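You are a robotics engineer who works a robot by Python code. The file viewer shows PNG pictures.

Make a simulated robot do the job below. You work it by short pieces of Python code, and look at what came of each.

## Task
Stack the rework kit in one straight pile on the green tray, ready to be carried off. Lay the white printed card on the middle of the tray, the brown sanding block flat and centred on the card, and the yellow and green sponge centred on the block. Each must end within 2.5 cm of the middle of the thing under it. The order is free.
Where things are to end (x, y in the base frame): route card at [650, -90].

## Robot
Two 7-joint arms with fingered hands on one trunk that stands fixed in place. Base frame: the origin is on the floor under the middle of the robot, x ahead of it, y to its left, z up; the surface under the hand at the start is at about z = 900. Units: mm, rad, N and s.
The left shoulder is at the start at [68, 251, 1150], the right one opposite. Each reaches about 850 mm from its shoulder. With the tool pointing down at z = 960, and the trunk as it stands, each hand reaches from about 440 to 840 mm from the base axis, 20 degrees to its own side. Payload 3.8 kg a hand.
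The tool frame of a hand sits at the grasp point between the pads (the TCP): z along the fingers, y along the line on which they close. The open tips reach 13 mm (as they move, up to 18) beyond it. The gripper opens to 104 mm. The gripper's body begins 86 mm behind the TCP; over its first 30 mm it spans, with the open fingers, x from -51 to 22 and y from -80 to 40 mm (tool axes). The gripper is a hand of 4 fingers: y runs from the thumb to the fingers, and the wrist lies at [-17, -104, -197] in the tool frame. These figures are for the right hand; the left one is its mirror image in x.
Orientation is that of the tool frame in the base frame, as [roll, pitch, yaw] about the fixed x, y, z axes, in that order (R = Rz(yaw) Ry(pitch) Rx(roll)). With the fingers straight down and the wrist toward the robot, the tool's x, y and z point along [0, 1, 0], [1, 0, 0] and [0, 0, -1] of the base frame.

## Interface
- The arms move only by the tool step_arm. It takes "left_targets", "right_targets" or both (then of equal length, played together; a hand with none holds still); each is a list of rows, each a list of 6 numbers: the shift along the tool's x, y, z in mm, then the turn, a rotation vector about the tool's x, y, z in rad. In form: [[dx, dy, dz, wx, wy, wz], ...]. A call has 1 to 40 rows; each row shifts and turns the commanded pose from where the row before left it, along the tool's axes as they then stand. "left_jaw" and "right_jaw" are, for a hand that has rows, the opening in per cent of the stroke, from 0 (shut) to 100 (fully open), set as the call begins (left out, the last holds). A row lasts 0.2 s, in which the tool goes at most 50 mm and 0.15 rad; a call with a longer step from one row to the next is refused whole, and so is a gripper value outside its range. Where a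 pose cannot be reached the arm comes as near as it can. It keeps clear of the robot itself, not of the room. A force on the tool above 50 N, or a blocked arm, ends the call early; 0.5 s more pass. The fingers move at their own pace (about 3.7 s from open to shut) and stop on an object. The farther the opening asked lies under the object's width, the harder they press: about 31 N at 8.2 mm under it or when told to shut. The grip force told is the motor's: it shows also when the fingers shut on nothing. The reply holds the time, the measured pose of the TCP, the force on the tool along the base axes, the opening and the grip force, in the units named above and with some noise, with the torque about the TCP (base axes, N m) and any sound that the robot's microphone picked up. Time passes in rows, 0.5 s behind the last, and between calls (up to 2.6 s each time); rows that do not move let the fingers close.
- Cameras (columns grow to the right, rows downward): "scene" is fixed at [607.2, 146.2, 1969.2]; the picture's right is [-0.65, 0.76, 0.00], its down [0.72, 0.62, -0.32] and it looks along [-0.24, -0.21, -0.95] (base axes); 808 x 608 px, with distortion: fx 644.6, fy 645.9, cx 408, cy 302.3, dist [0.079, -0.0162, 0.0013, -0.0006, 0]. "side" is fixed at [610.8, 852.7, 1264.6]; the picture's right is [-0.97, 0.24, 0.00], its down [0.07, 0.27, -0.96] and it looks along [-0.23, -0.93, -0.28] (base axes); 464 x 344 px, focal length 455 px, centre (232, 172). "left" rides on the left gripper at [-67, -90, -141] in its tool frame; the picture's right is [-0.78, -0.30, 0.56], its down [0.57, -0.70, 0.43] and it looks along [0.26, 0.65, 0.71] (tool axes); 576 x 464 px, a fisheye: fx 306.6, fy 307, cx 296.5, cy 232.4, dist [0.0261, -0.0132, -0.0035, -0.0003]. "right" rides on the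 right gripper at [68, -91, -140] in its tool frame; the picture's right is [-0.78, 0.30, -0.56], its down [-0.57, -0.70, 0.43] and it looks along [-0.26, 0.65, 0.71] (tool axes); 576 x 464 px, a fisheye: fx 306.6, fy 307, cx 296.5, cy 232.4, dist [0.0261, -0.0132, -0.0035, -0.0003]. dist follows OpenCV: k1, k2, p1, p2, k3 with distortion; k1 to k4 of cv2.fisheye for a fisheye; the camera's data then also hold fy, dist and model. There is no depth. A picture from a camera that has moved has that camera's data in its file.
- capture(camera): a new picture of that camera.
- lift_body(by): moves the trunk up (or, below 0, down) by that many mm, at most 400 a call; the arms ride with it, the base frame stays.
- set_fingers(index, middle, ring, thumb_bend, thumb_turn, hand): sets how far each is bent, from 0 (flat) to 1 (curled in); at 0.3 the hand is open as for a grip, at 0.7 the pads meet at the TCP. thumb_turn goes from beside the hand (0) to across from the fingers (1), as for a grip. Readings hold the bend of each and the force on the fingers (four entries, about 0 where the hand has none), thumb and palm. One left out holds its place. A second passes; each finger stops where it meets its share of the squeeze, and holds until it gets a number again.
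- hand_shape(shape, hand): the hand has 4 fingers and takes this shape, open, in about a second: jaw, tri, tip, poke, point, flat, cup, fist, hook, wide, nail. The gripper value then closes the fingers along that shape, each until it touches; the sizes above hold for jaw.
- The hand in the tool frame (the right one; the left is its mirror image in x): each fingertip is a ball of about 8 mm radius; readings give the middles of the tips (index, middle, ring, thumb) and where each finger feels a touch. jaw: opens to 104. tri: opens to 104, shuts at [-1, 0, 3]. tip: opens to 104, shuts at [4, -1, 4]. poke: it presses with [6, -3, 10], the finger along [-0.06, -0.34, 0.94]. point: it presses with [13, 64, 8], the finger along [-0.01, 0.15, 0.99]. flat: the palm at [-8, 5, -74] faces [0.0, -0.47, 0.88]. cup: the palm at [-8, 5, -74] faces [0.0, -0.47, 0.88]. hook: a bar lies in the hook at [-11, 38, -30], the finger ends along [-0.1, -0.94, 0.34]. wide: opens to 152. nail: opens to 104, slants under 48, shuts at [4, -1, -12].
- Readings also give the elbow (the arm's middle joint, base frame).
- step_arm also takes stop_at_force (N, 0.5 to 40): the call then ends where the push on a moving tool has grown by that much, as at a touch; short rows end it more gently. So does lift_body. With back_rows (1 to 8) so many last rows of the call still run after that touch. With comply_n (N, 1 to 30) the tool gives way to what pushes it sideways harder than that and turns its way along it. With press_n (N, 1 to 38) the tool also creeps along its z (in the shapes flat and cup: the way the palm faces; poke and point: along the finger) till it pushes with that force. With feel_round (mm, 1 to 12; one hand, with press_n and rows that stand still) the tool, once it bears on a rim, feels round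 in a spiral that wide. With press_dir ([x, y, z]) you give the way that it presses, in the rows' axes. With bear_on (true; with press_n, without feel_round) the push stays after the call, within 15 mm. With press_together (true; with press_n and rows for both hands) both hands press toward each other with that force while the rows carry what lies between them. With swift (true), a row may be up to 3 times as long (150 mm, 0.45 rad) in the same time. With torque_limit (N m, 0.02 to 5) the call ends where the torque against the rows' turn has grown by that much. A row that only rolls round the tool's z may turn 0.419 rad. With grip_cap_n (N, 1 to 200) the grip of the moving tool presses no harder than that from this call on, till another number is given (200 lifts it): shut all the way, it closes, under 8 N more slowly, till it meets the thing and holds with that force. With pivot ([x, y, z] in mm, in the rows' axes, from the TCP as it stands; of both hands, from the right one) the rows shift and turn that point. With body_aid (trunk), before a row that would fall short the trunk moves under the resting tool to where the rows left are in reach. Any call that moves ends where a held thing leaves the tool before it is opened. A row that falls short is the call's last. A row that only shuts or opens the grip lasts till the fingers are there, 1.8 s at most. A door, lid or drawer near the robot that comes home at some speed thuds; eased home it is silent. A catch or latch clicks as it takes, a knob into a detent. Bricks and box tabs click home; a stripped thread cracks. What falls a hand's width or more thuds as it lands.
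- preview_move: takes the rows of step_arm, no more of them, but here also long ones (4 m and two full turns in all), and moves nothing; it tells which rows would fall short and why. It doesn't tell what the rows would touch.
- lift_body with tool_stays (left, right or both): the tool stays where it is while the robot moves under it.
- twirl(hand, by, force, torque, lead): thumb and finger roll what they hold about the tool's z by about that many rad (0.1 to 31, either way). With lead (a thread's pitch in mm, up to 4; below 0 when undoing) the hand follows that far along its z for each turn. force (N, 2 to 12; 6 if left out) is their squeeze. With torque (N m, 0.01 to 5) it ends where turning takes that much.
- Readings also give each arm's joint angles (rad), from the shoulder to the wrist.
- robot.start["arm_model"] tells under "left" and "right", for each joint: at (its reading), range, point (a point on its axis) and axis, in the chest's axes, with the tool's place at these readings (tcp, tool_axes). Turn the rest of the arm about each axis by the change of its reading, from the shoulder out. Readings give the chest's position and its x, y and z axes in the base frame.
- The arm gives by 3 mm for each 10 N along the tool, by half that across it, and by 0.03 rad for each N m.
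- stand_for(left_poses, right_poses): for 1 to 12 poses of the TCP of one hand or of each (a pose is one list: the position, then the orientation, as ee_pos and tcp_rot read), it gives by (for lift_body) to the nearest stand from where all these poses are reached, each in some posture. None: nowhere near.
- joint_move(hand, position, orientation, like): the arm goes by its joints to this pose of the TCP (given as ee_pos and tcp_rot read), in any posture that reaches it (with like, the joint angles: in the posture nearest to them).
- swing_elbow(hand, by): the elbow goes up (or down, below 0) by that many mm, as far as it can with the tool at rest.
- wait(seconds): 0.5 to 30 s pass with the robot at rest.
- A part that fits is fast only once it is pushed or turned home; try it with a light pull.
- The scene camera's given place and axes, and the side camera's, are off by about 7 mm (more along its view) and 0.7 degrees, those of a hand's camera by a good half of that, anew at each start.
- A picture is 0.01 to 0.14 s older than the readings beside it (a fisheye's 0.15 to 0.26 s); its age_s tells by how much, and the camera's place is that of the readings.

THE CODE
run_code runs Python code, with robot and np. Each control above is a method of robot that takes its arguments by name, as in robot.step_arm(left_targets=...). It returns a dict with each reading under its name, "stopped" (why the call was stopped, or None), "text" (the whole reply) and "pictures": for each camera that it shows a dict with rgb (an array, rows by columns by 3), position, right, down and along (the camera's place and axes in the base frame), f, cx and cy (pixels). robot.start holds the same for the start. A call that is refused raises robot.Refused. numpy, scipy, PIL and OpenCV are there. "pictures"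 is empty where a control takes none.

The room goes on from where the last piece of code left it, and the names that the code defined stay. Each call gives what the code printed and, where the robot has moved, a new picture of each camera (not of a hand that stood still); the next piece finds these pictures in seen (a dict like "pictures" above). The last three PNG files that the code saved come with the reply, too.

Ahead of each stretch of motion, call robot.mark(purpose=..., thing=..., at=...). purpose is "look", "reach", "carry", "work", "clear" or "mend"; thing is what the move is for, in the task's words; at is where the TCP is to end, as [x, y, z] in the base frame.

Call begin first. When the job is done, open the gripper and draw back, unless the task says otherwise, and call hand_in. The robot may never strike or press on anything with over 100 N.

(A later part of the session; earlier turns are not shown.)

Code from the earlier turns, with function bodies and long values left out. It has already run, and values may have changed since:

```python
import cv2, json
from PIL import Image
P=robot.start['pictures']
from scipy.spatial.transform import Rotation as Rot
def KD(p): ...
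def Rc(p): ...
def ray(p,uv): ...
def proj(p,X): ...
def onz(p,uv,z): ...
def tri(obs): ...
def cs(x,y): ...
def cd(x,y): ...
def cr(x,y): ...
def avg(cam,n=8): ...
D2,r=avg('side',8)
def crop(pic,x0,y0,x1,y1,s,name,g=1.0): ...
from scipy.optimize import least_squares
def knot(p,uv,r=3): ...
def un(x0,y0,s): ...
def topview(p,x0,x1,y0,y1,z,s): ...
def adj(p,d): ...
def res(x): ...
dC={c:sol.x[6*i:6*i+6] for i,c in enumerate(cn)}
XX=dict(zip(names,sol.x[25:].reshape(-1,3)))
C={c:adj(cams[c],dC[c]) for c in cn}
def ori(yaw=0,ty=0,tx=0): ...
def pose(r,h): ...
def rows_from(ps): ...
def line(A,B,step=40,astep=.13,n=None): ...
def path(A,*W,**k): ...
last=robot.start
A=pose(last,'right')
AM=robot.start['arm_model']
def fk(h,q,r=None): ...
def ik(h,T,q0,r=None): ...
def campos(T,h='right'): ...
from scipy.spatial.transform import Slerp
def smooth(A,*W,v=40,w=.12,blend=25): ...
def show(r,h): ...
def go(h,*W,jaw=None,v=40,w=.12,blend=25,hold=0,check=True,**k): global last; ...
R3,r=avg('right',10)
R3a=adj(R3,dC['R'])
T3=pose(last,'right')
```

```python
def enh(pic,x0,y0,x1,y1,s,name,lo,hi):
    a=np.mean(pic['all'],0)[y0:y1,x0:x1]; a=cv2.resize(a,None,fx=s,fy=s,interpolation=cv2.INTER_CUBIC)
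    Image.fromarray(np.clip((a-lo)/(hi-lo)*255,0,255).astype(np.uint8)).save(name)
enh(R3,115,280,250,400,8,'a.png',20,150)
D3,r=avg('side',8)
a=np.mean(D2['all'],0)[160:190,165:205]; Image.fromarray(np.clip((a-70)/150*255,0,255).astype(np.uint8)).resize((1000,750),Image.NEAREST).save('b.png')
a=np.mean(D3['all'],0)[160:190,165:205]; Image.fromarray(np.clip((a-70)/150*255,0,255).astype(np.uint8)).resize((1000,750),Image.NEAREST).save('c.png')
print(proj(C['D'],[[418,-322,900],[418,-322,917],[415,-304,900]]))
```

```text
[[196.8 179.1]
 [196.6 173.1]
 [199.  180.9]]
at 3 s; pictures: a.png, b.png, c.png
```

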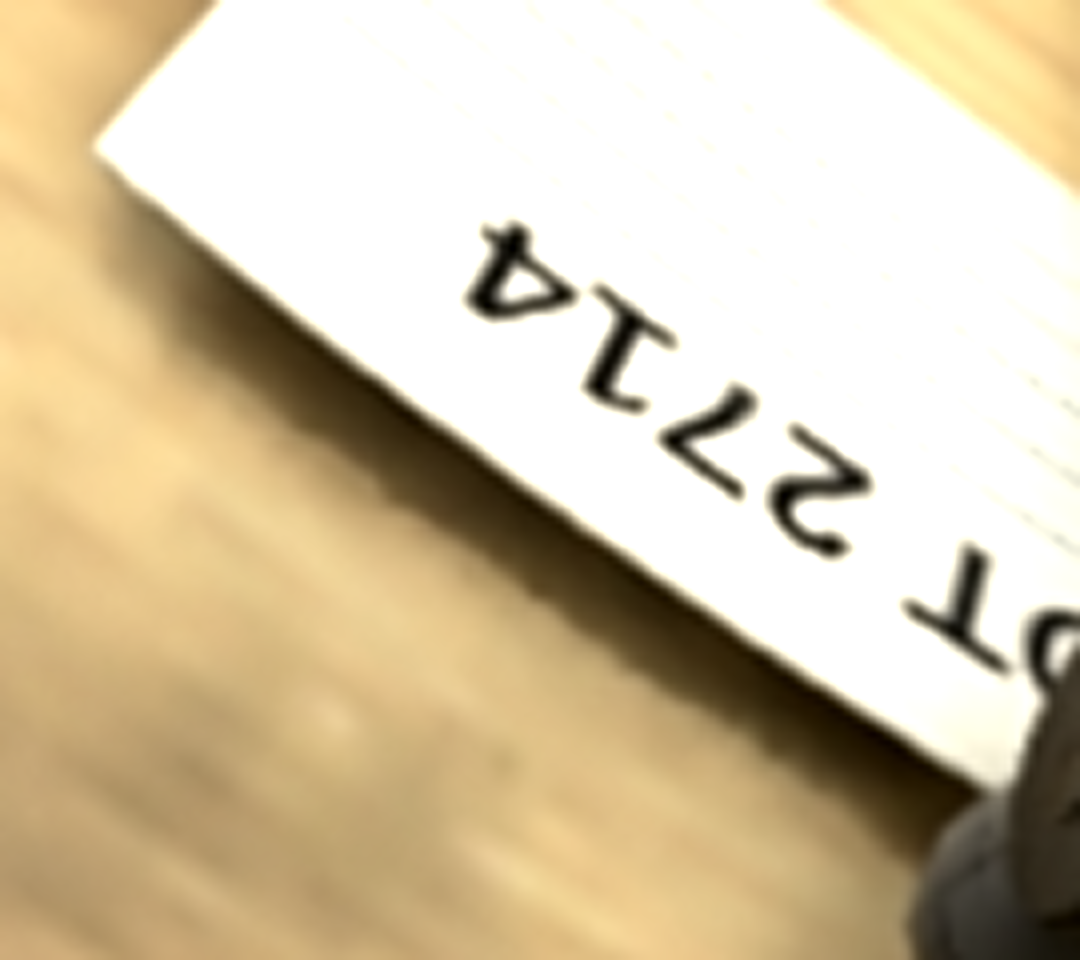

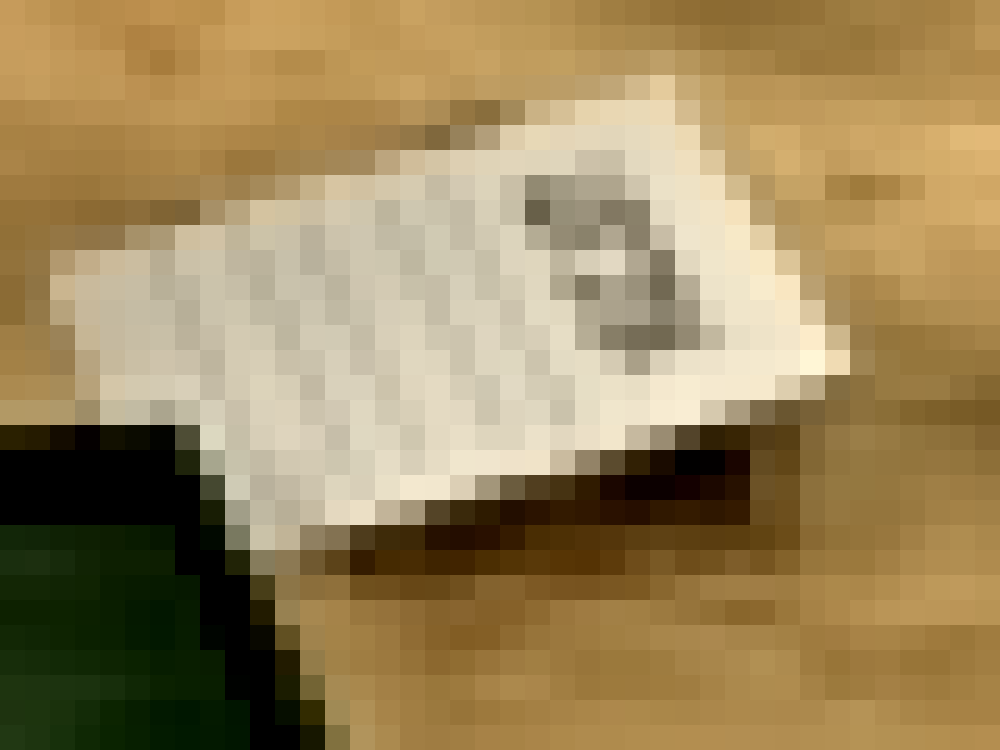

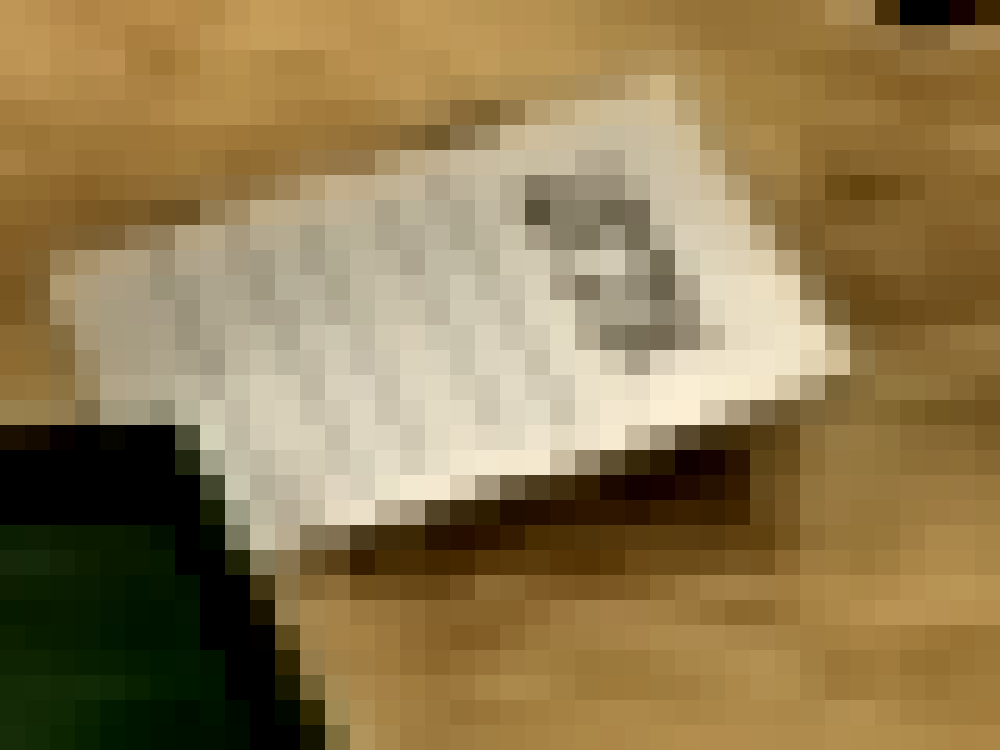

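```python
A=pose(last,'right')
for tilt in (45,50,55,60):
    W=[(np.array([404,-336,942.]),ori(0,-tilt)),(np.array([438,-336,927.]),ori(0,-tilt)),(np.array([430,-336,1000.]),ori(0,-tilt)),(np.array([645,-60,990.]),ori(0,-50)),(np.array([645,-60,940.]),ori(0,-50))]
    q=np.array(last['right_joint angles']); a=A
    print(tilt)
    for T in W:
        for X in line(a,T,step=15,astep=.05): q,e=ik('right',X,q)
        a=T; print('   ',q.round(2).tolist(),round(e,1),'elbow',fk('right',q)[2][3],'wrist',fk('right',q)[2][5],'cam',campos(T))
    print('   ',robot.preview_move(right_targets=rows_from(path(A,*W,step=25,astep=.06)))['text'].split('\n')[0])
```

```text
45
    [2.39, 2.43, -2.57, 2.51, -2.86, 0.35, -2.51] 45.4 elbow [ -97.1 -472.5  981.8] wrist [ 194.1 -409.2 1007.4] cam [ 240.7 -268.   976.6]
    [2.44, 2.34, -2.57, 2.51, -2.86, 0.45, -2.43] 54.9 elbow [ -73.3 -493.4  989.4] wrist [ 211.3 -407.9 1023.2] cam [ 274.7 -268.   961.6]
    [2.56, 2.22, -2.57, 2.51, -2.86, 0.55, -2.32] 46.3 elbow [ -31.8 -517.4  996.8] wrist [ 238.5 -404.2 1056.8] cam [ 266.7 -268.  1034.6]
    [0.59, 0.16, -0.28, 1.88, -2.86, 0.78, -3.0] 122.3 elbow [ 234.3 -294.   877.3] wrist [ 464.7 -205.4 1046.1] cam [ 479.3    8.  1010.3]
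    [0.51, 0.17, -0.29, 1.8, -2.86, 0.62, -3.0] 123.5 elbow [ 211.3 -296.2  864.8] wrist [ 465.9 -205.5  992.9] cam [479.3   8.  960.3]
    right hand would fall short: row 2, 3, 4, 5, 6, 7, 8, 22 (row 2: joint 4 at its end (1 is at the shoulder); short by 4.0 mm and 0.035 rad; another posture of the arm reaches the last pose; with body_aid the robot looks for a place from which the rows are in reach)
50
    [2.43, 2.57, -2.57, 2.51, -2.66, 0.29, -2.8] 46.0 elbow [-111.  -439.4  957.3] wrist [ 183.7 -408.6  998.2] cam [ 238.3 -268.   962.3]
    [2.53, 2.57, -2.57, 2.51, -2.56, 0.42, -2.89] 60.6 elbow [ -90.  -439.4  939.9] wrist [ 198.9 -408.6 1011.1] cam [ 272.3 -268.   947.3]
    [2.72, 2.57, -2.57, 2.51, -2.48, 0.54, -2.94] 46.1 elbow [ -48.6 -439.4  914.7] wrist [ 222.3 -408.6 1037.7] cam [ 264.3 -268.  1020.3]
    [2.18, 0.01, -2.56, 1.87, -2.86, 1.41, -0.56] 0.0 elbow [ 363.4 -238.1 1279.9] wrist [ 427.3  -76.8 1036.2] cam [ 479.3    8.  1010.3]
    [2.06, -0.03, -2.57, 1.79, -2.86, 1.46, -0.56] 12.6 elbow [ 376.7 -225.3 1241. ] wrist [426.6 -64.6 993.7] cam [479.3   8.  960.3]
    right hand would fall short: row 3, 4, 5, 6, 7, 8, 9, 10, 24 (row 3: joint 4, 5 at its end (1 is at the shoulder); short by 9.0 mm and 0.052 rad; another posture of the arm reaches the last pose; with body_aid the robot looks for a place from which the rows are in reach)
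55
    [2.38, 2.57, -2.57, 2.51, -2.86, 0.18, -2.62] 49.9 elbow [-120.4 -439.4  966.5] wrist [ 175.9 -408.6  992.5] cam [ 237.1 -268.   947.8]
    [2.49, 2.57, -2.57, 2.5, -2.61, 0.3, -2.86] 67.7 elbow [ -99.4 -439.4  947.3] wrist [ 193.3 -411.8 1002.1] cam [ 271.1 -268.   932.8]
    [2.64, 2.57, -2.57, 2.51, -2.56, 0.38, -2.88] 44.9 elbow [ -67.4 -439.4  924.9] wrist [ 212.6 -408.6 1025.4] cam [ 263.1 -268.  1005.8]
    [0.59, 0.16, -0.28, 1.88, -2.86, 0.78, -3.0] 122.3 elbow [ 234.3 -294.   877.3] wrist [ 464.7 -205.4 1046.1] cam [ 479.3    8.  1010.3]
    [0.51, 0.17, -0.29, 1.8, -2.86, 0.62, -3.0] 123.5 elbow [ 211.3 -296.2  864.8] wrist [ 465.9 -205.5  992.9] cam [479.3   8.  960.3]
    right hand would fall short: row 3, 4, 5, 6, 7, 8, 9, 10, 11, 13 (row 3: joint 4, 5 at its end (1 is at the shoulder); short by 8.0 mm and 0.052 rad; another posture of the arm reaches the last pose; with body_aid the robot looks for a place from which the rows are in reach)
60
    [2.39, 2.57, -2.57, 2.51, -2.86, 0.14, -2.63] 58.1 elbow [-118.9 -439.4  964.9] wrist [ 177.2 -408.6  993.4] cam [ 237.3 -268.   933.2]
    [2.46, 2.57, -2.57, 2.47, -2.64, 0.17, -2.84] 76.0 elbow [-106.  -439.4  952.8] wrist [ 189.7 -417.7  992.3] cam [ 271.3 -268.   918.2]
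    [2.57, 2.57, -2.57, 2.51, -2.7, 0.25, -2.77] 45.8 elbow [ -81.7 -439.4  934. ] wrist [ 204.2 -408.6 1016.3] cam [ 263.3 -268.   991.2]
    [0.59, 0.16, -0.28, 1.88, -2.86, 0.78, -3.0] 122.3 elbow [ 234.3 -294.   877.3] wrist [ 464.7 -205.4 1046.1] cam [ 479.3    8.  1010.3]
    [0.51, 0.17, -0.29, 1.8, -2.86, 0.62, -3.0] 123.5 elbow [ 211.3 -296.2  864.8] wrist [ 465.9 -205.5  992.9] cam [479.3   8.  960.3]
    right hand would fall short: row 3, 4, 5, 6, 7, 8, 9, 10, 11, 12, 13, 15 (row 3: joint 4, 5 at its end (1 is at the shoulder); short by 6.0 mm and 0.052 rad; another posture of the arm reaches the last pose; with body_aid the robot looks for a place from which the rows are in reach)
at 3 s; pictures: scene, side
```

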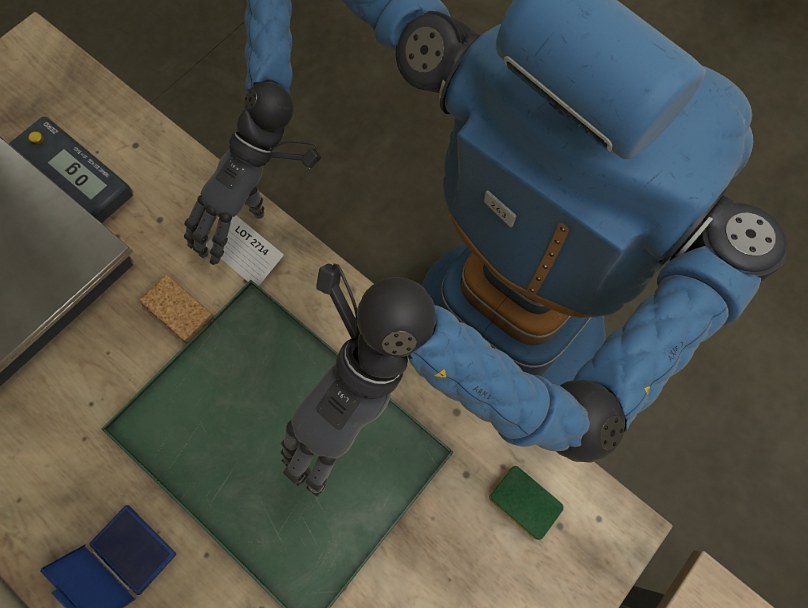

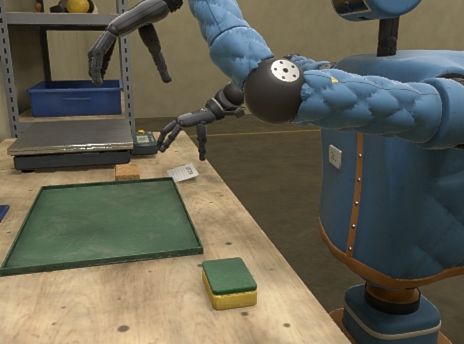

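```python
def P6(T): return list(map(float,np.r_[T[0],Rot.from_matrix(T[1]).as_euler('xyz')]))
Ws=[((404,-336,942),ori(0,-52)),((438,-336,927),ori(0,-52)),((430,-336,990),ori(0,-52)),((645,-60,980),ori(0,-50)),((645,-60,940),ori(0,-50)),((602,-365,918),ori()),((650,-85,922),ori())]
print(robot.stand_for(right_poses=[P6(T) for T in Ws])['text'])
def raised(dz,r=None):
    r=dict(r or last); r['chest position']=list(np.array(r['chest position'])+[0,0,dz]); return r
def sols(h,T,r,n=60,seed=0):
    rng=np.random.default_rng(seed); lo,hi=np.array(AM[h]['range']).T; out=[]
    for i in range(n):
        q0=np.array([rng.uniform(-.8,1.8),rng.uniform(0,1.8),rng.uniform(-1.5,.5),2,rng.uniform(-2.8,2.8),rng.uniform(-1,1),rng.uniform(-2.8,2.8)])
        q,e=ik(h,(np.array(T[0],float),T[1]),q0,r)
        if e<1: out.append(q)
    return out
import time; t0=time.time()
for dz in (120,):
    r=raised(dz)
    for T in (Ws[0],Ws[4]):
        print(dz,T[0])
        for q in sorted(sols('right',T,r,24),key=lambda q:(q[5]>0,fk('right',q,r)[2][3][2])): print('   ',q.round(2).tolist(),fk('right',q,r)[2][3])
print(time.time()-t0)
```

```text
by: 100.0
120 (404, -336, 942)
    [-0.58, 0.25, 0.22, 2.22, 2.25, -0.02, -1.91] [-111.9 -337.7 1015.6]
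    [-0.58, 0.28, 0.21, 2.22, -2.34, -0.02, 2.68] [-111.8 -344.9 1018.1]
    [-0.62, 0.54, 0.07, 2.22, -1.55, -0.3, 2.01] [ -98.6 -419.  1049.7]
    [-0.55, 1.03, -0.28, 2.22, -1.4, -0.82, 2.11] [ -19.  -522.8 1118.8]
    [-0.22, 1.28, -0.75, 2.22, -1.32, -1.11, 2.18] [  49.2 -552.8 1157.1]
    [0.08, 1.34, -1.09, 2.22, -1.29, -1.21, 2.21] [  75.7 -557.6 1169.6]
    [0.16, 1.34, -1.18, 2.22, -1.29, -1.23, 2.21] [  81.1 -558.1 1172. ]
    [0.33, 1.36, -1.37, 2.22, -1.27, -1.27, 2.23] [  92.  -558.9 1176.7]
    [0.5, 1.36, -1.56, 2.22, -1.26, -1.31, 2.24] [ 102.6 -559.2 1181.1]
    [0.6, 1.36, -1.67, 2.22, -1.25, -1.33, 2.25] [ 108.7 -559.1 1183.5]
    [-0.58, 0.26, 0.22, 2.22, -0.88, 0.02, 1.21] [-111.9 -337.9 1015.6]
    [-0.58, 0.28, 0.21, 2.22, 0.75, 0.02, -0.41] [-111.8 -344.7 1018. ]
    [-0.58, 0.28, 0.21, 2.22, 0.93, 0.02, -0.58] [-111.8 -346.  1018.5]
    [-0.58, 0.29, 0.2, 2.22, 1.06, 0.02, -0.71] [-111.8 -347.3 1019. ]
    [-0.59, 0.29, 0.2, 2.22, 1.13, 0.03, -0.78] [-111.7 -348.4 1019.4]
    [-0.62, 0.81, -0.09, 2.22, 1.67, 0.58, -1.09] [ -63.4 -482.  1086.3]
    [-0.09, 1.31, -0.9, 2.22, 1.83, 1.16, -0.95] [  62.3 -555.5 1163.2]
    [0.3, 1.35, -1.34, 2.22, 1.87, 1.27, -0.92] [  90.7 -558.8 1175.9]
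    [0.4, 1.36, -1.45, 2.22, 1.88, 1.29, -0.91] [  96.7 -559.1 1178.5]
    [1.03, 1.32, -2.14, 2.22, 1.93, 1.43, -0.86] [ 137.7 -556.7 1194.3]
120 (645, -60, 940)
    [0.37, -0.03, -0.53, 1.52, -1.1, -0.58, 1.17] [ 169.4 -226.9  964.7]
    [0.42, 0.06, -0.64, 1.52, -1.06, -0.67, 1.25] [ 184.5 -250.8  969.3]
    [0.46, 0.1, -0.71, 1.52, -1.04, -0.73, 1.3] [ 193.7 -263.3  973.3]
    [0.49, 0.13, -0.75, 1.52, -1.02, -0.76, 1.33] [ 200.4 -271.5  976.7]
    [0.49, 0.14, -0.77, 1.52, -1.02, -0.77, 1.34] [ 202.4 -273.9  977.9]
    [0.25, -0.4, -0.1, 1.52, -1.0, -0.2, 0.62] [ 131.7 -122.5  980.5]
    [0.25, -0.4, -0.1, 1.52, -0.99, -0.2, 0.6] [ 131.5 -121.4  981. ]
    [0.25, -0.4, -0.1, 1.52, -0.99, -0.2, 0.6] [ 131.5 -121.4  981. ]
    [0.55, 0.19, -0.87, 1.52, -0.98, -0.85, 1.41] [ 217.2 -289.8  986.9]
    [0.65, 0.26, -1.02, 1.52, -0.91, -0.95, 1.5] [ 239.2 -308.9 1003.2]
    [0.66, 0.27, -1.04, 1.52, -0.9, -0.96, 1.51] [ 242.2 -311.1 1005.7]
    [0.75, 0.31, -1.17, 1.52, -0.85, -1.03, 1.59] [ 259.9 -322.3 1021.2]
    [0.81, 0.33, -1.26, 1.52, -0.81, -1.08, 1.64] [ 272.2 -328.3 1033.2]
    [1.0, 0.36, -1.53, 1.52, -0.68, -1.21, 1.79] [ 306.3 -337.  1071. ]
    [0.26, -0.3, -0.21, 1.52, 2.03, 0.29, -2.31] [ 137.4 -148.8  971.6]
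    [0.46, 0.1, -0.71, 1.52, 2.1, 0.73, -1.84] [ 194.2 -263.8  973.6]
    [0.47, 0.11, -0.72, 1.52, 2.11, 0.74, -1.83] [ 196.3 -266.4  974.6]
    [0.64, 0.25, -1.0, 1.52, 2.22, 0.94, -1.65] [ 236.8 -306.9 1001.3]
    [1.46, 0.22, -2.21, 1.52, 2.86, 1.45, -0.89] [ 373.8 -298.3 1180. ]
3.5364489555358887
at 3 s; pictures: scene, side
```

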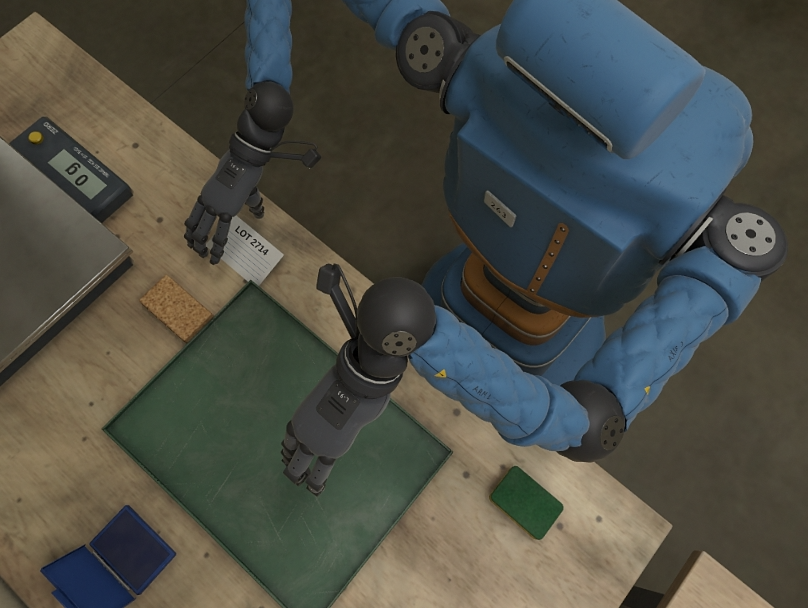

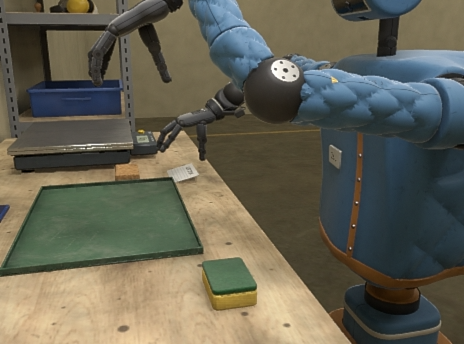

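```python
W=[(np.array([438,-367,935.]),ori(-90,4)),(np.array([438,-367,906.]),ori(-90,4)),(np.array([430,-367,950.]),ori(-90,4)),(np.array([637,-90,950.]),ori(-90,-6)),(np.array([637,-90,910.]),ori(-90,-6))]
q=np.array(last['right_joint angles']); a=A
for T in W:
    for X in line(a,T,step=15,astep=.05): q,e=ik('right',X,q)
    a=T; print('   ',q.round(2).tolist(),round(e,1),'elbow',fk('right',q)[2][3],'wrist',fk('right',q)[2][5],'cam',campos(T))
rows=rows_from(path(A,*W,step=25,astep=.12)); print(len(rows))
print(robot.preview_move(right_targets=rows)['text'])
AL=pose(last,'left')
WL=[(np.array([470,252,990.]),ori()),(np.array([470,252,918.]),ori()),(np.array([470,252,990.]),ori()),(np.array([650,-100,990.]),ori()),(np.array([650,-100,950.]),ori())]
rows=rows_from(path(AL,*WL,step=35,astep=.12)); print(len(rows))
print(robot.preview_move(left_targets=rows)['text'])
```

```text
[1.87, 0.99, -1.84, 2.07, -1.82, 2.01, -0.57] 0.0 elbow [ 265.3 -504.6 1177.4] wrist [ 435.  -262.5 1132.2] cam [ 515.6 -276.  1069.9]
    [1.82, 0.98, -1.87, 2.06, -1.87, 1.96, -0.55] 0.0 elbow [ 268.6 -502.9 1166.1] wrist [ 435.  -262.5 1103.2] cam [ 515.6 -276.  1040.9]
    [1.96, 1.0, -1.89, 2.1, -1.77, 2.01, -0.56] 0.0 elbow [ 260.1 -506.6 1192.1] wrist [ 427.  -262.5 1147.2] cam [ 507.6 -276.  1084.9]
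    [1.79, -0.1, -1.84, 0.79, -1.81, 1.87, -0.72] 0.0 elbow [ 384.2 -190.7 1173.4] wrist [ 599.8   14.5 1143.7] cam [ 690.     1.  1096.3]
    [1.72, -0.11, -1.86, 0.77, -1.83, 1.82, -0.7] 0.0 elbow [ 384.4 -187.5 1151.1] wrist [ 599.8   14.5 1103.7] cam [ 690.     1.  1056.3]
35
every row is in reach
right fingertips at the last pose, as now bent (base frame): [[648.0, -149.0, 906.0], [626.0, -150.0, 903.0], [601.0, -150.0, 904.0], [636.0, -30.0, 906.0]]
30
every row is in reach
left fingertips at the last pose, as now bent (base frame): [[708.0, -110.0, 950.0], [709.0, -87.0, 949.0], [709.0, -63.0, 953.0], [589.0, -98.0, 951.0]]
at 3 s; pictures: scene, side
```

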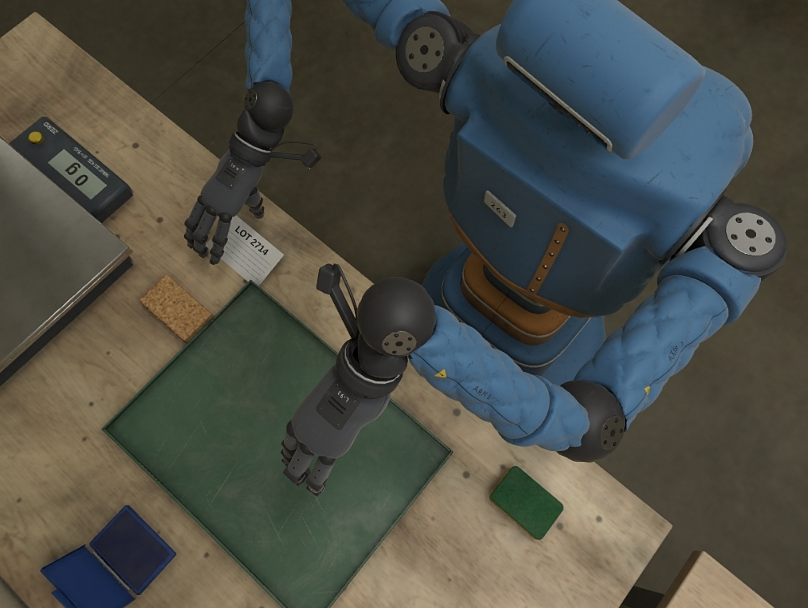

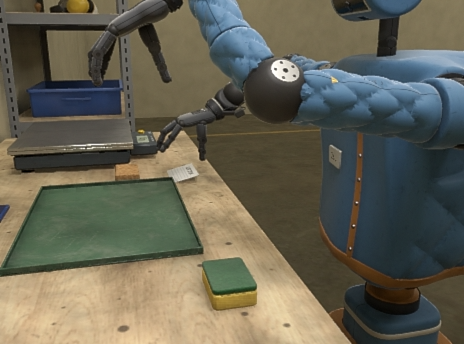

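```python
robot.mark(purpose='reach',thing='white printed card',at=[438,-367,932])
last=robot.hand_shape(shape='wide',hand='right'); show(last,'right'); wide_open=last['right_fingertips']
go('right',((438,-367,932),ori(-90,4)),jaw=93)
```

```text
stopped None t 3.6
  ee_pos [448.7, -375.7, 965.9]
  tcp_rot [2.83, 0.025, 1.653]
  ft_force [0.8, 0.0, -0.1]
  opening 149.9
  finger_force 0.1
  bend [0.14, 0.16, 0.14, 0.02, 0.96]
  finger forces [0.0, 0.1, 0.1, 0.0, 0.0, 0.1]
  fingertips [[14.9, 82.0, -12.7], [-11.5, 83.3, -11.6], [-37.4, 81.7, -14.5], [0.3, -83.7, -12.5]]
  joint angles [1.011, 1.758, -1.065, 2.449, -2.491, 0.728, -2.033]
  tips base [[521.3, -353.8, 1002.7], [525.0, -380.0, 1002.8], [524.8, -406.0, 1005.7], [365.5, -382.6, 952.1]] chest [51.4, -1.0, 1152.4]
stopped None t 7.3
  ee_pos [438.7, -367.0, 930.5]
  tcp_rot [3.138, 0.066, -0.002]
  ft_force [0.0, -0.6, 0.4]
  opening 140.8
  finger_force 0.1
  bend [0.19, 0.19, 0.17, 0.0, 0.96]
  finger forces [0.0, 0.0, 0.1, 0.0, 0.0, 0.1]
  fingertips [[14.4, 76.3, -9.2], [-10.8, 78.0, -8.2], [-36.6, 78.5, -11.6], [0.2, -78.5, -11.0]]
  joint angles [1.843, 1.005, -1.808, 2.089, -1.836, 2.026, -0.56]
  tips base [[453.5, -443.3, 939.0], [428.3, -444.9, 939.7], [402.8, -445.4, 944.8], [439.8, -288.5, 941.2]] chest [52.6, -1.9, 1151.4]
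at 7 s; pictures: scene, right, side
```

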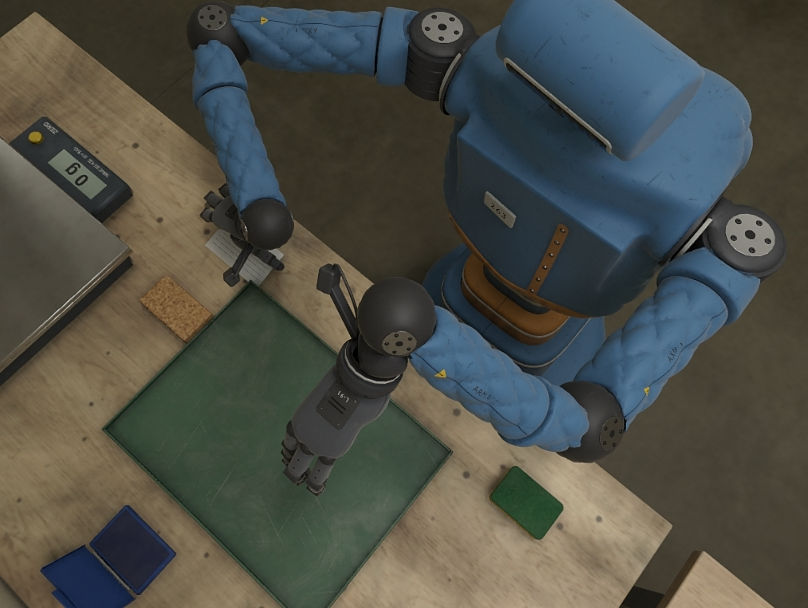

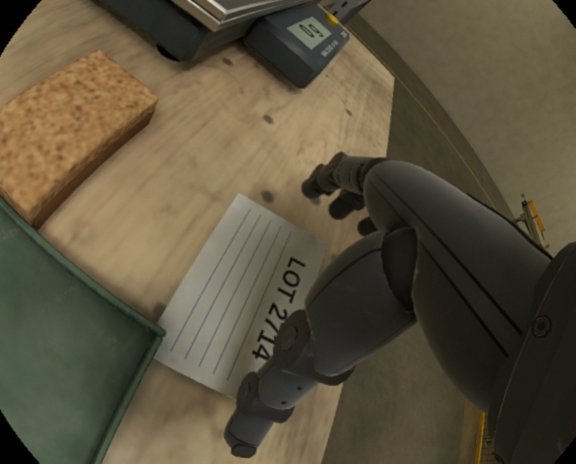

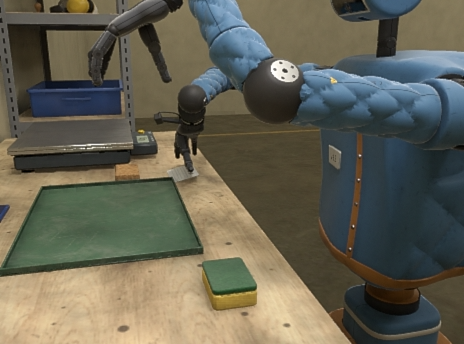

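```python
R4,r=avg('right',10); R4a=adj(R4,dC['R']); T4=pose(last,'right'); tips4=np.array(last['right_fingertips'])
def overlay(pic,X,x0,y0,x1,y1,s,name,g=.7,balls=None):
    a=(255*(pic['rgb']/255.)**g).astype(np.uint8)[y0:y1,x0:x1]; a=cv2.resize(a,None,fx=s,fy=s,interpolation=cv2.INTER_CUBIC)
    f=lambda u:(int(round((u[0]-x0+.5)*s-.5)),int(round((u[1]-y0+.5)*s-.5)))
    if len(X):
        for u in proj(pic,X): cv2.drawMarker(a,f(u),(255,0,0),cv2.MARKER_CROSS,10,1)
    for b in (balls if balls is not None else []):
        d=b-pic['position']; d/=np.linalg.norm(d); e=np.cross(d,[1,0,0]); e/=np.linalg.norm(e); g2=np.cross(d,e)
        for u in proj(pic,[b+8*(np.cos(t)*e+np.sin(t)*g2) for t in np.arange(0,6.28,.2)]): cv2.circle(a,f(u),1,(0,255,0),-1)
    Image.fromarray(a).save(name)
overlay(R4a,[XX[k] for k in ['cNR','cNL','cFR','tNR','k6','k7']],130,130,400,464,4,'a.png',balls=T4[0]+tips4@T4[1].T)
overlay(R4a,[XX[k] for k in ['bNR','bNL','bFR','bFL']],0,30,200,260,5,'b.png')
tips3=np.array([[11.8, 58.7, 3.1], [-10.9, 60.0, 4.3], [-34.6, 59.7, -0.3], [0.3, -60.6, 0.0]])
overlay(R3a,[XX[k] for k in ['cNR','cNL','tNR','tFR','k7','k8','bNL']],0,120,360,464,3,'c.png',balls=T3[0]+tips3@T3[1].T)
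print(R4['position'],T4[1].T@(R4['position']-T4[0]),T3[1].T@(R3['position']-T3[0]))
```

```text
[ 513.4 -277.9 1065.3] [  65.5  -88.7 -139.7] [  66.8  -90.8 -138.8]
at 7 s; pictures: a.png, b.png, c.png
```

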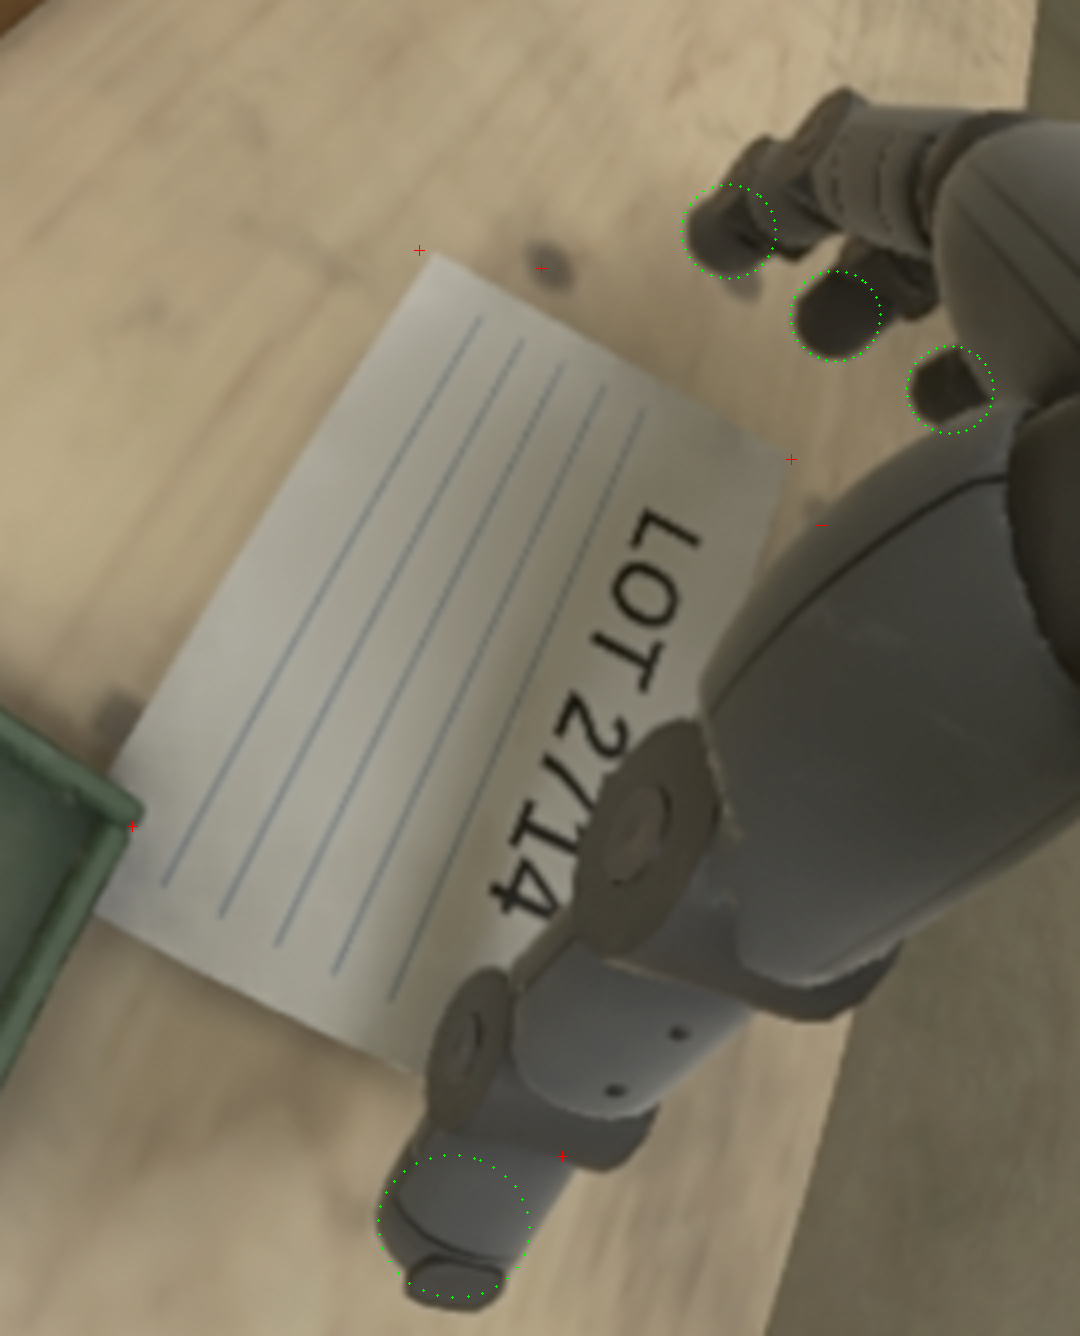

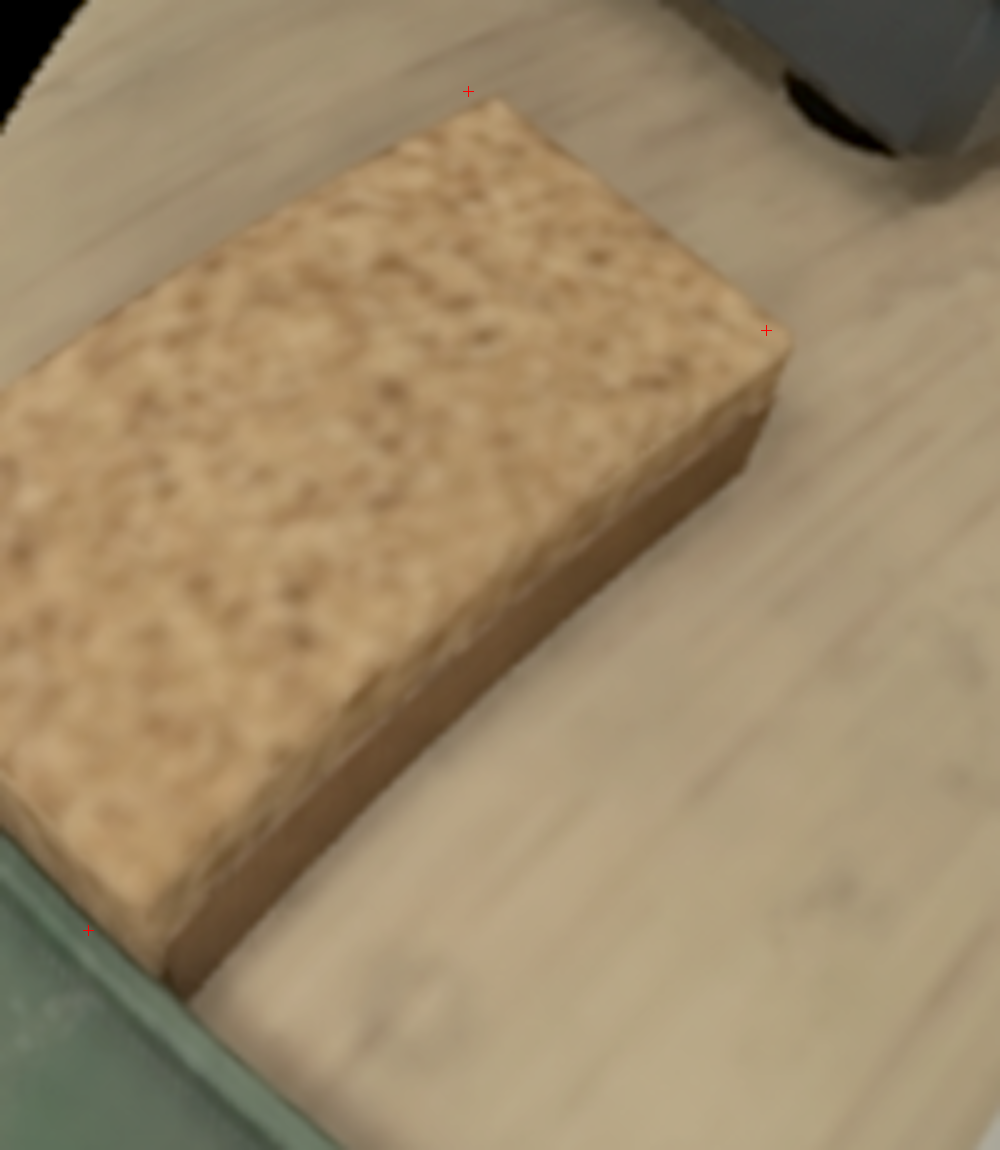

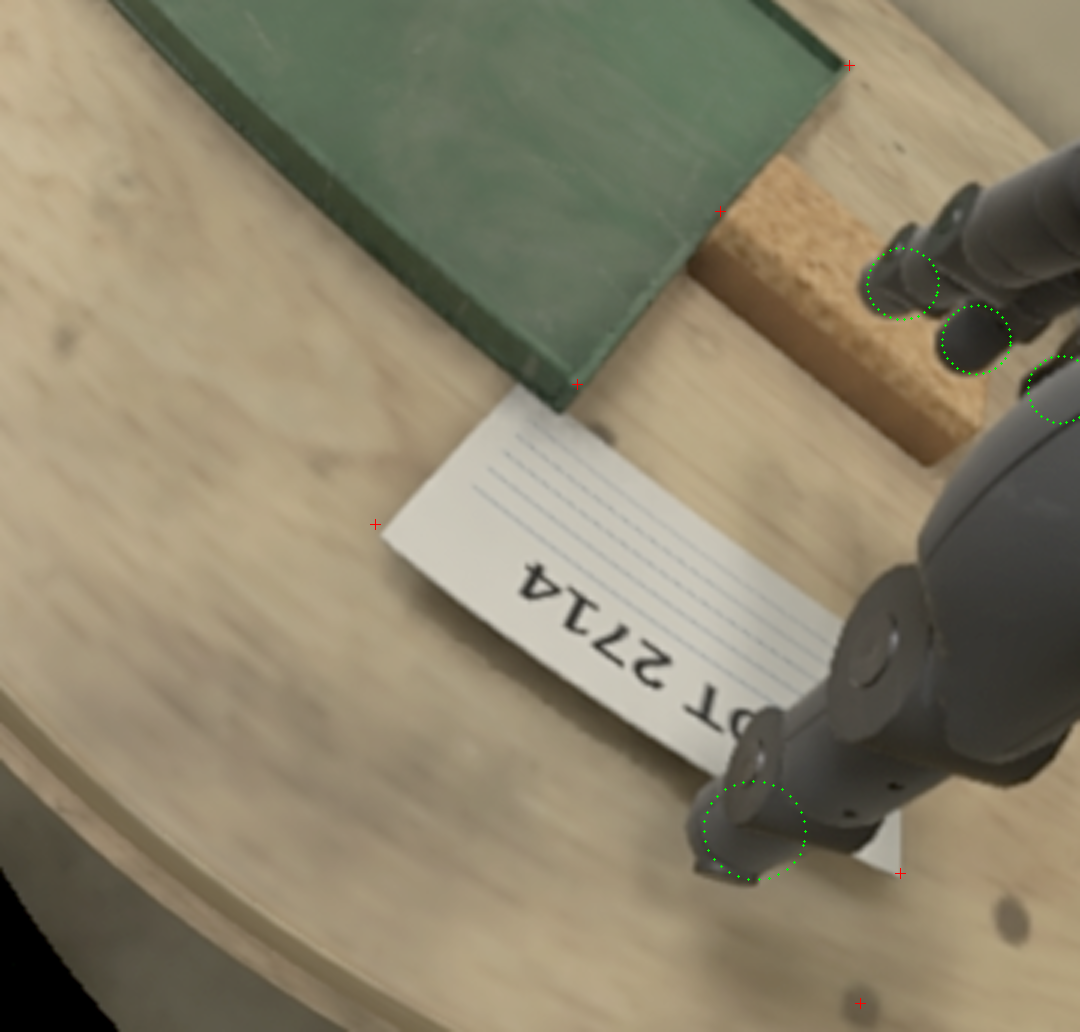

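```python
MT={}
for h in ('right','left'):
    p0,Rr=pose(robot.start,h); MT[h]=(Rr.T@(P[h]['position']-p0),Rc(P[h])@Rr)
print(MT['right'][0])
def toolfromcam(pic,h='right'):
    R=Rc(pic).T@MT[h][1]; R=Rot.from_matrix(R).as_matrix(); return pic['position']-R@MT[h][0],R
Tc=toolfromcam(R4); print(Tc[0],Rot.from_matrix(Tc[1]).as_euler('xyz').round(3).tolist(),'tips',Tc[0]+tips4@Tc[1].T)
print(toolfromcam(R3)[0],T3[0])
for i in range(4): print(toolfromcam(robot.capture(camera='right')['pictures']['right'])[0])
a4=un(130,130,4); a3=un(105,225,5)
print('NR',tri([(R4a,a4(793,456)),(R3a,a3(977,939))]))
print('FR',onz(R4a,a4(436,249),900.3))
print('line end',tri([(R4a,a4(391,1000)),(R3a,a3(261,286))]),tri([(R4a,a4(163,886)),(R3a,a3(358,177))]))
def onplane(p,uv,p0,n):
    o,d=ray(p,uv); return o+d*((p0-o)@n)/(d@n)
n=np.array([.25,0,.968]); p0=np.array([488.5,0,900.3])
for uv in [(95,914),(250,997),(410,1075),(436,249),(620,355),(793,456)]: print(onplane(R4a,a4(*uv),p0,n))
print(onplane(R3a,a3(107,368),p0,n))
for nm,uv,xo in [('IP',(470,1043),10),('MCP',(632,838),12),('idx DIP',(752,165),22),('idx PIP',(822,125),22)]:
    X=onplane(R4a,a4(*uv),T4[0]+T4[1]@[xo,0,0],T4[1][:,0]); print(nm,T4[1].T@(X-T4[0]))
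b4=un(0,30,5)
print('block',onz(R4a,b4(745,470),900),onz(R4a,b4(186,1003),900),onz(R4a,b4(793,338),928),onz(R4a,b4(497,92),928),onz(R4a,b4(150,900),928))
```

```text
[  68.5  -89.8 -140.9]
[ 435.3 -367.6  929.4] [3.141, 0.067, -0.003] tips [[ 450.1 -443.9  937.7]
 [ 424.8 -445.5  938.4]
 [ 399.3 -445.9  943.5]
 [ 436.4 -289.1  940.3]]
[ 448.3 -377.5  963.2] [ 448.7 -375.8  965.8]
[ 435.3 -367.6  929.4]
[ 435.3 -367.6  929.4]
[ 435.3 -367.6  929.4]
[ 435.3 -367.6  929.4]
NR (array([ 414.6, -431.8,  918.7]), array([0.3, 0.3]))
FR [ 487.7 -433.1  900.3]
line end (array([ 443.1, -313.6,  911.3]), array([0.9, 0.9])) (array([ 475.4, -313.8,  903.8]), array([0.6, 0.6]))
[ 481.3 -306.8  902.2]
[ 459.8 -306.6  907.7]
[ 437.7 -306.1  913.4]
[ 487.8 -432.9  900.5]
[ 450.7 -432.3  910.1]
[ 414.9 -431.6  919.3]
[ 413.8 -305.4  919.6]
IP [ 10.  -60.4 -19.7]
MCP [ 12.  -40.6 -41.8]
idx DIP [ 22.   69.7 -27.8]
idx PIP [ 22.   60.5 -47.6]
block [ 569.1 -429.8  900. ] [ 569.3 -324.4  900. ] [ 569.4 -426.9  928. ] [ 628.6 -428.3  928. ] [ 568.6 -322.2  928. ]
at 7 s; pictures: none, as the robot has not moved
```

```python
def tray_(uv,pic,T,xo):
    X=onplane(pic,uv,T[0]+T[1]@[xo,0,0],T[1][:,0]); return T[1].T@(X-T[0])
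T3c=toolfromcam(R3)
for xo in (8,10,12,14,16):
    print(xo,'jaw IP',tray_(a3(728,752),R3a,T3c,xo),'MCP',tray_(a3(932,555),R3a,T3c,xo),'| wide IP',tray_(a4(468,1043),R4a,Tc,xo),'MCP',tray_(a4(632,838),R4a,Tc,xo))
print('tips seen: jaw',tray_(a3(705,850),R3a,T3c,0),'wide',tray_(a4(453,1222),R4a,Tc,0))
S4,_=avg('scene',4); D4,_=avg('side',4)
overlay(adj(S4,dC['S']),[],190,170,300,295,8,'a.png',g=.6,balls=T4[0]+tips4@T4[1].T)
overlay(adj(D4,dC['D']),[],150,120,220,190,13,'b.png',g=.6,balls=T4[0]+tips4@T4[1].T)
a=np.hstack([q['rgb'][220:464,210:420] for q in (R3,R4)]); crop(a,0,0,420,244,4,'c.png',.6)
```

```text
8 jaw IP [  8.  -50.8  -5.8] MCP [  8.  -33.8 -31. ] | wide IP [  8.  -58.7  -8.5] MCP [  8.  -35.2 -29.1]
10 jaw IP [ 10.  -51.9 -10.5] MCP [ 10.  -35.6 -34.8] | wide IP [ 10.  -59.6 -13. ] MCP [ 10.  -36.9 -33. ]
12 jaw IP [ 12.  -53.1 -15.1] MCP [ 12.  -37.3 -38.5] | wide IP [ 12.  -60.5 -17.6] MCP [ 12.  -38.6 -36.8]
14 jaw IP [ 14.  -54.2 -19.8] MCP [ 14.  -39.  -42.3] | wide IP [ 14.  -61.3 -22.1] MCP [ 14.  -40.3 -40.6]
16 jaw IP [ 16.  -55.4 -24.4] MCP [ 16.  -40.8 -46.1] | wide IP [ 16.  -62.2 -26.7] MCP [ 16.  -42.  -44.5]
tips seen: jaw [  0.  -57.7   9. ] wide [  0.  -78.4  -4.6]
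at 7 s; pictures: a.png, b.png, c.png
```

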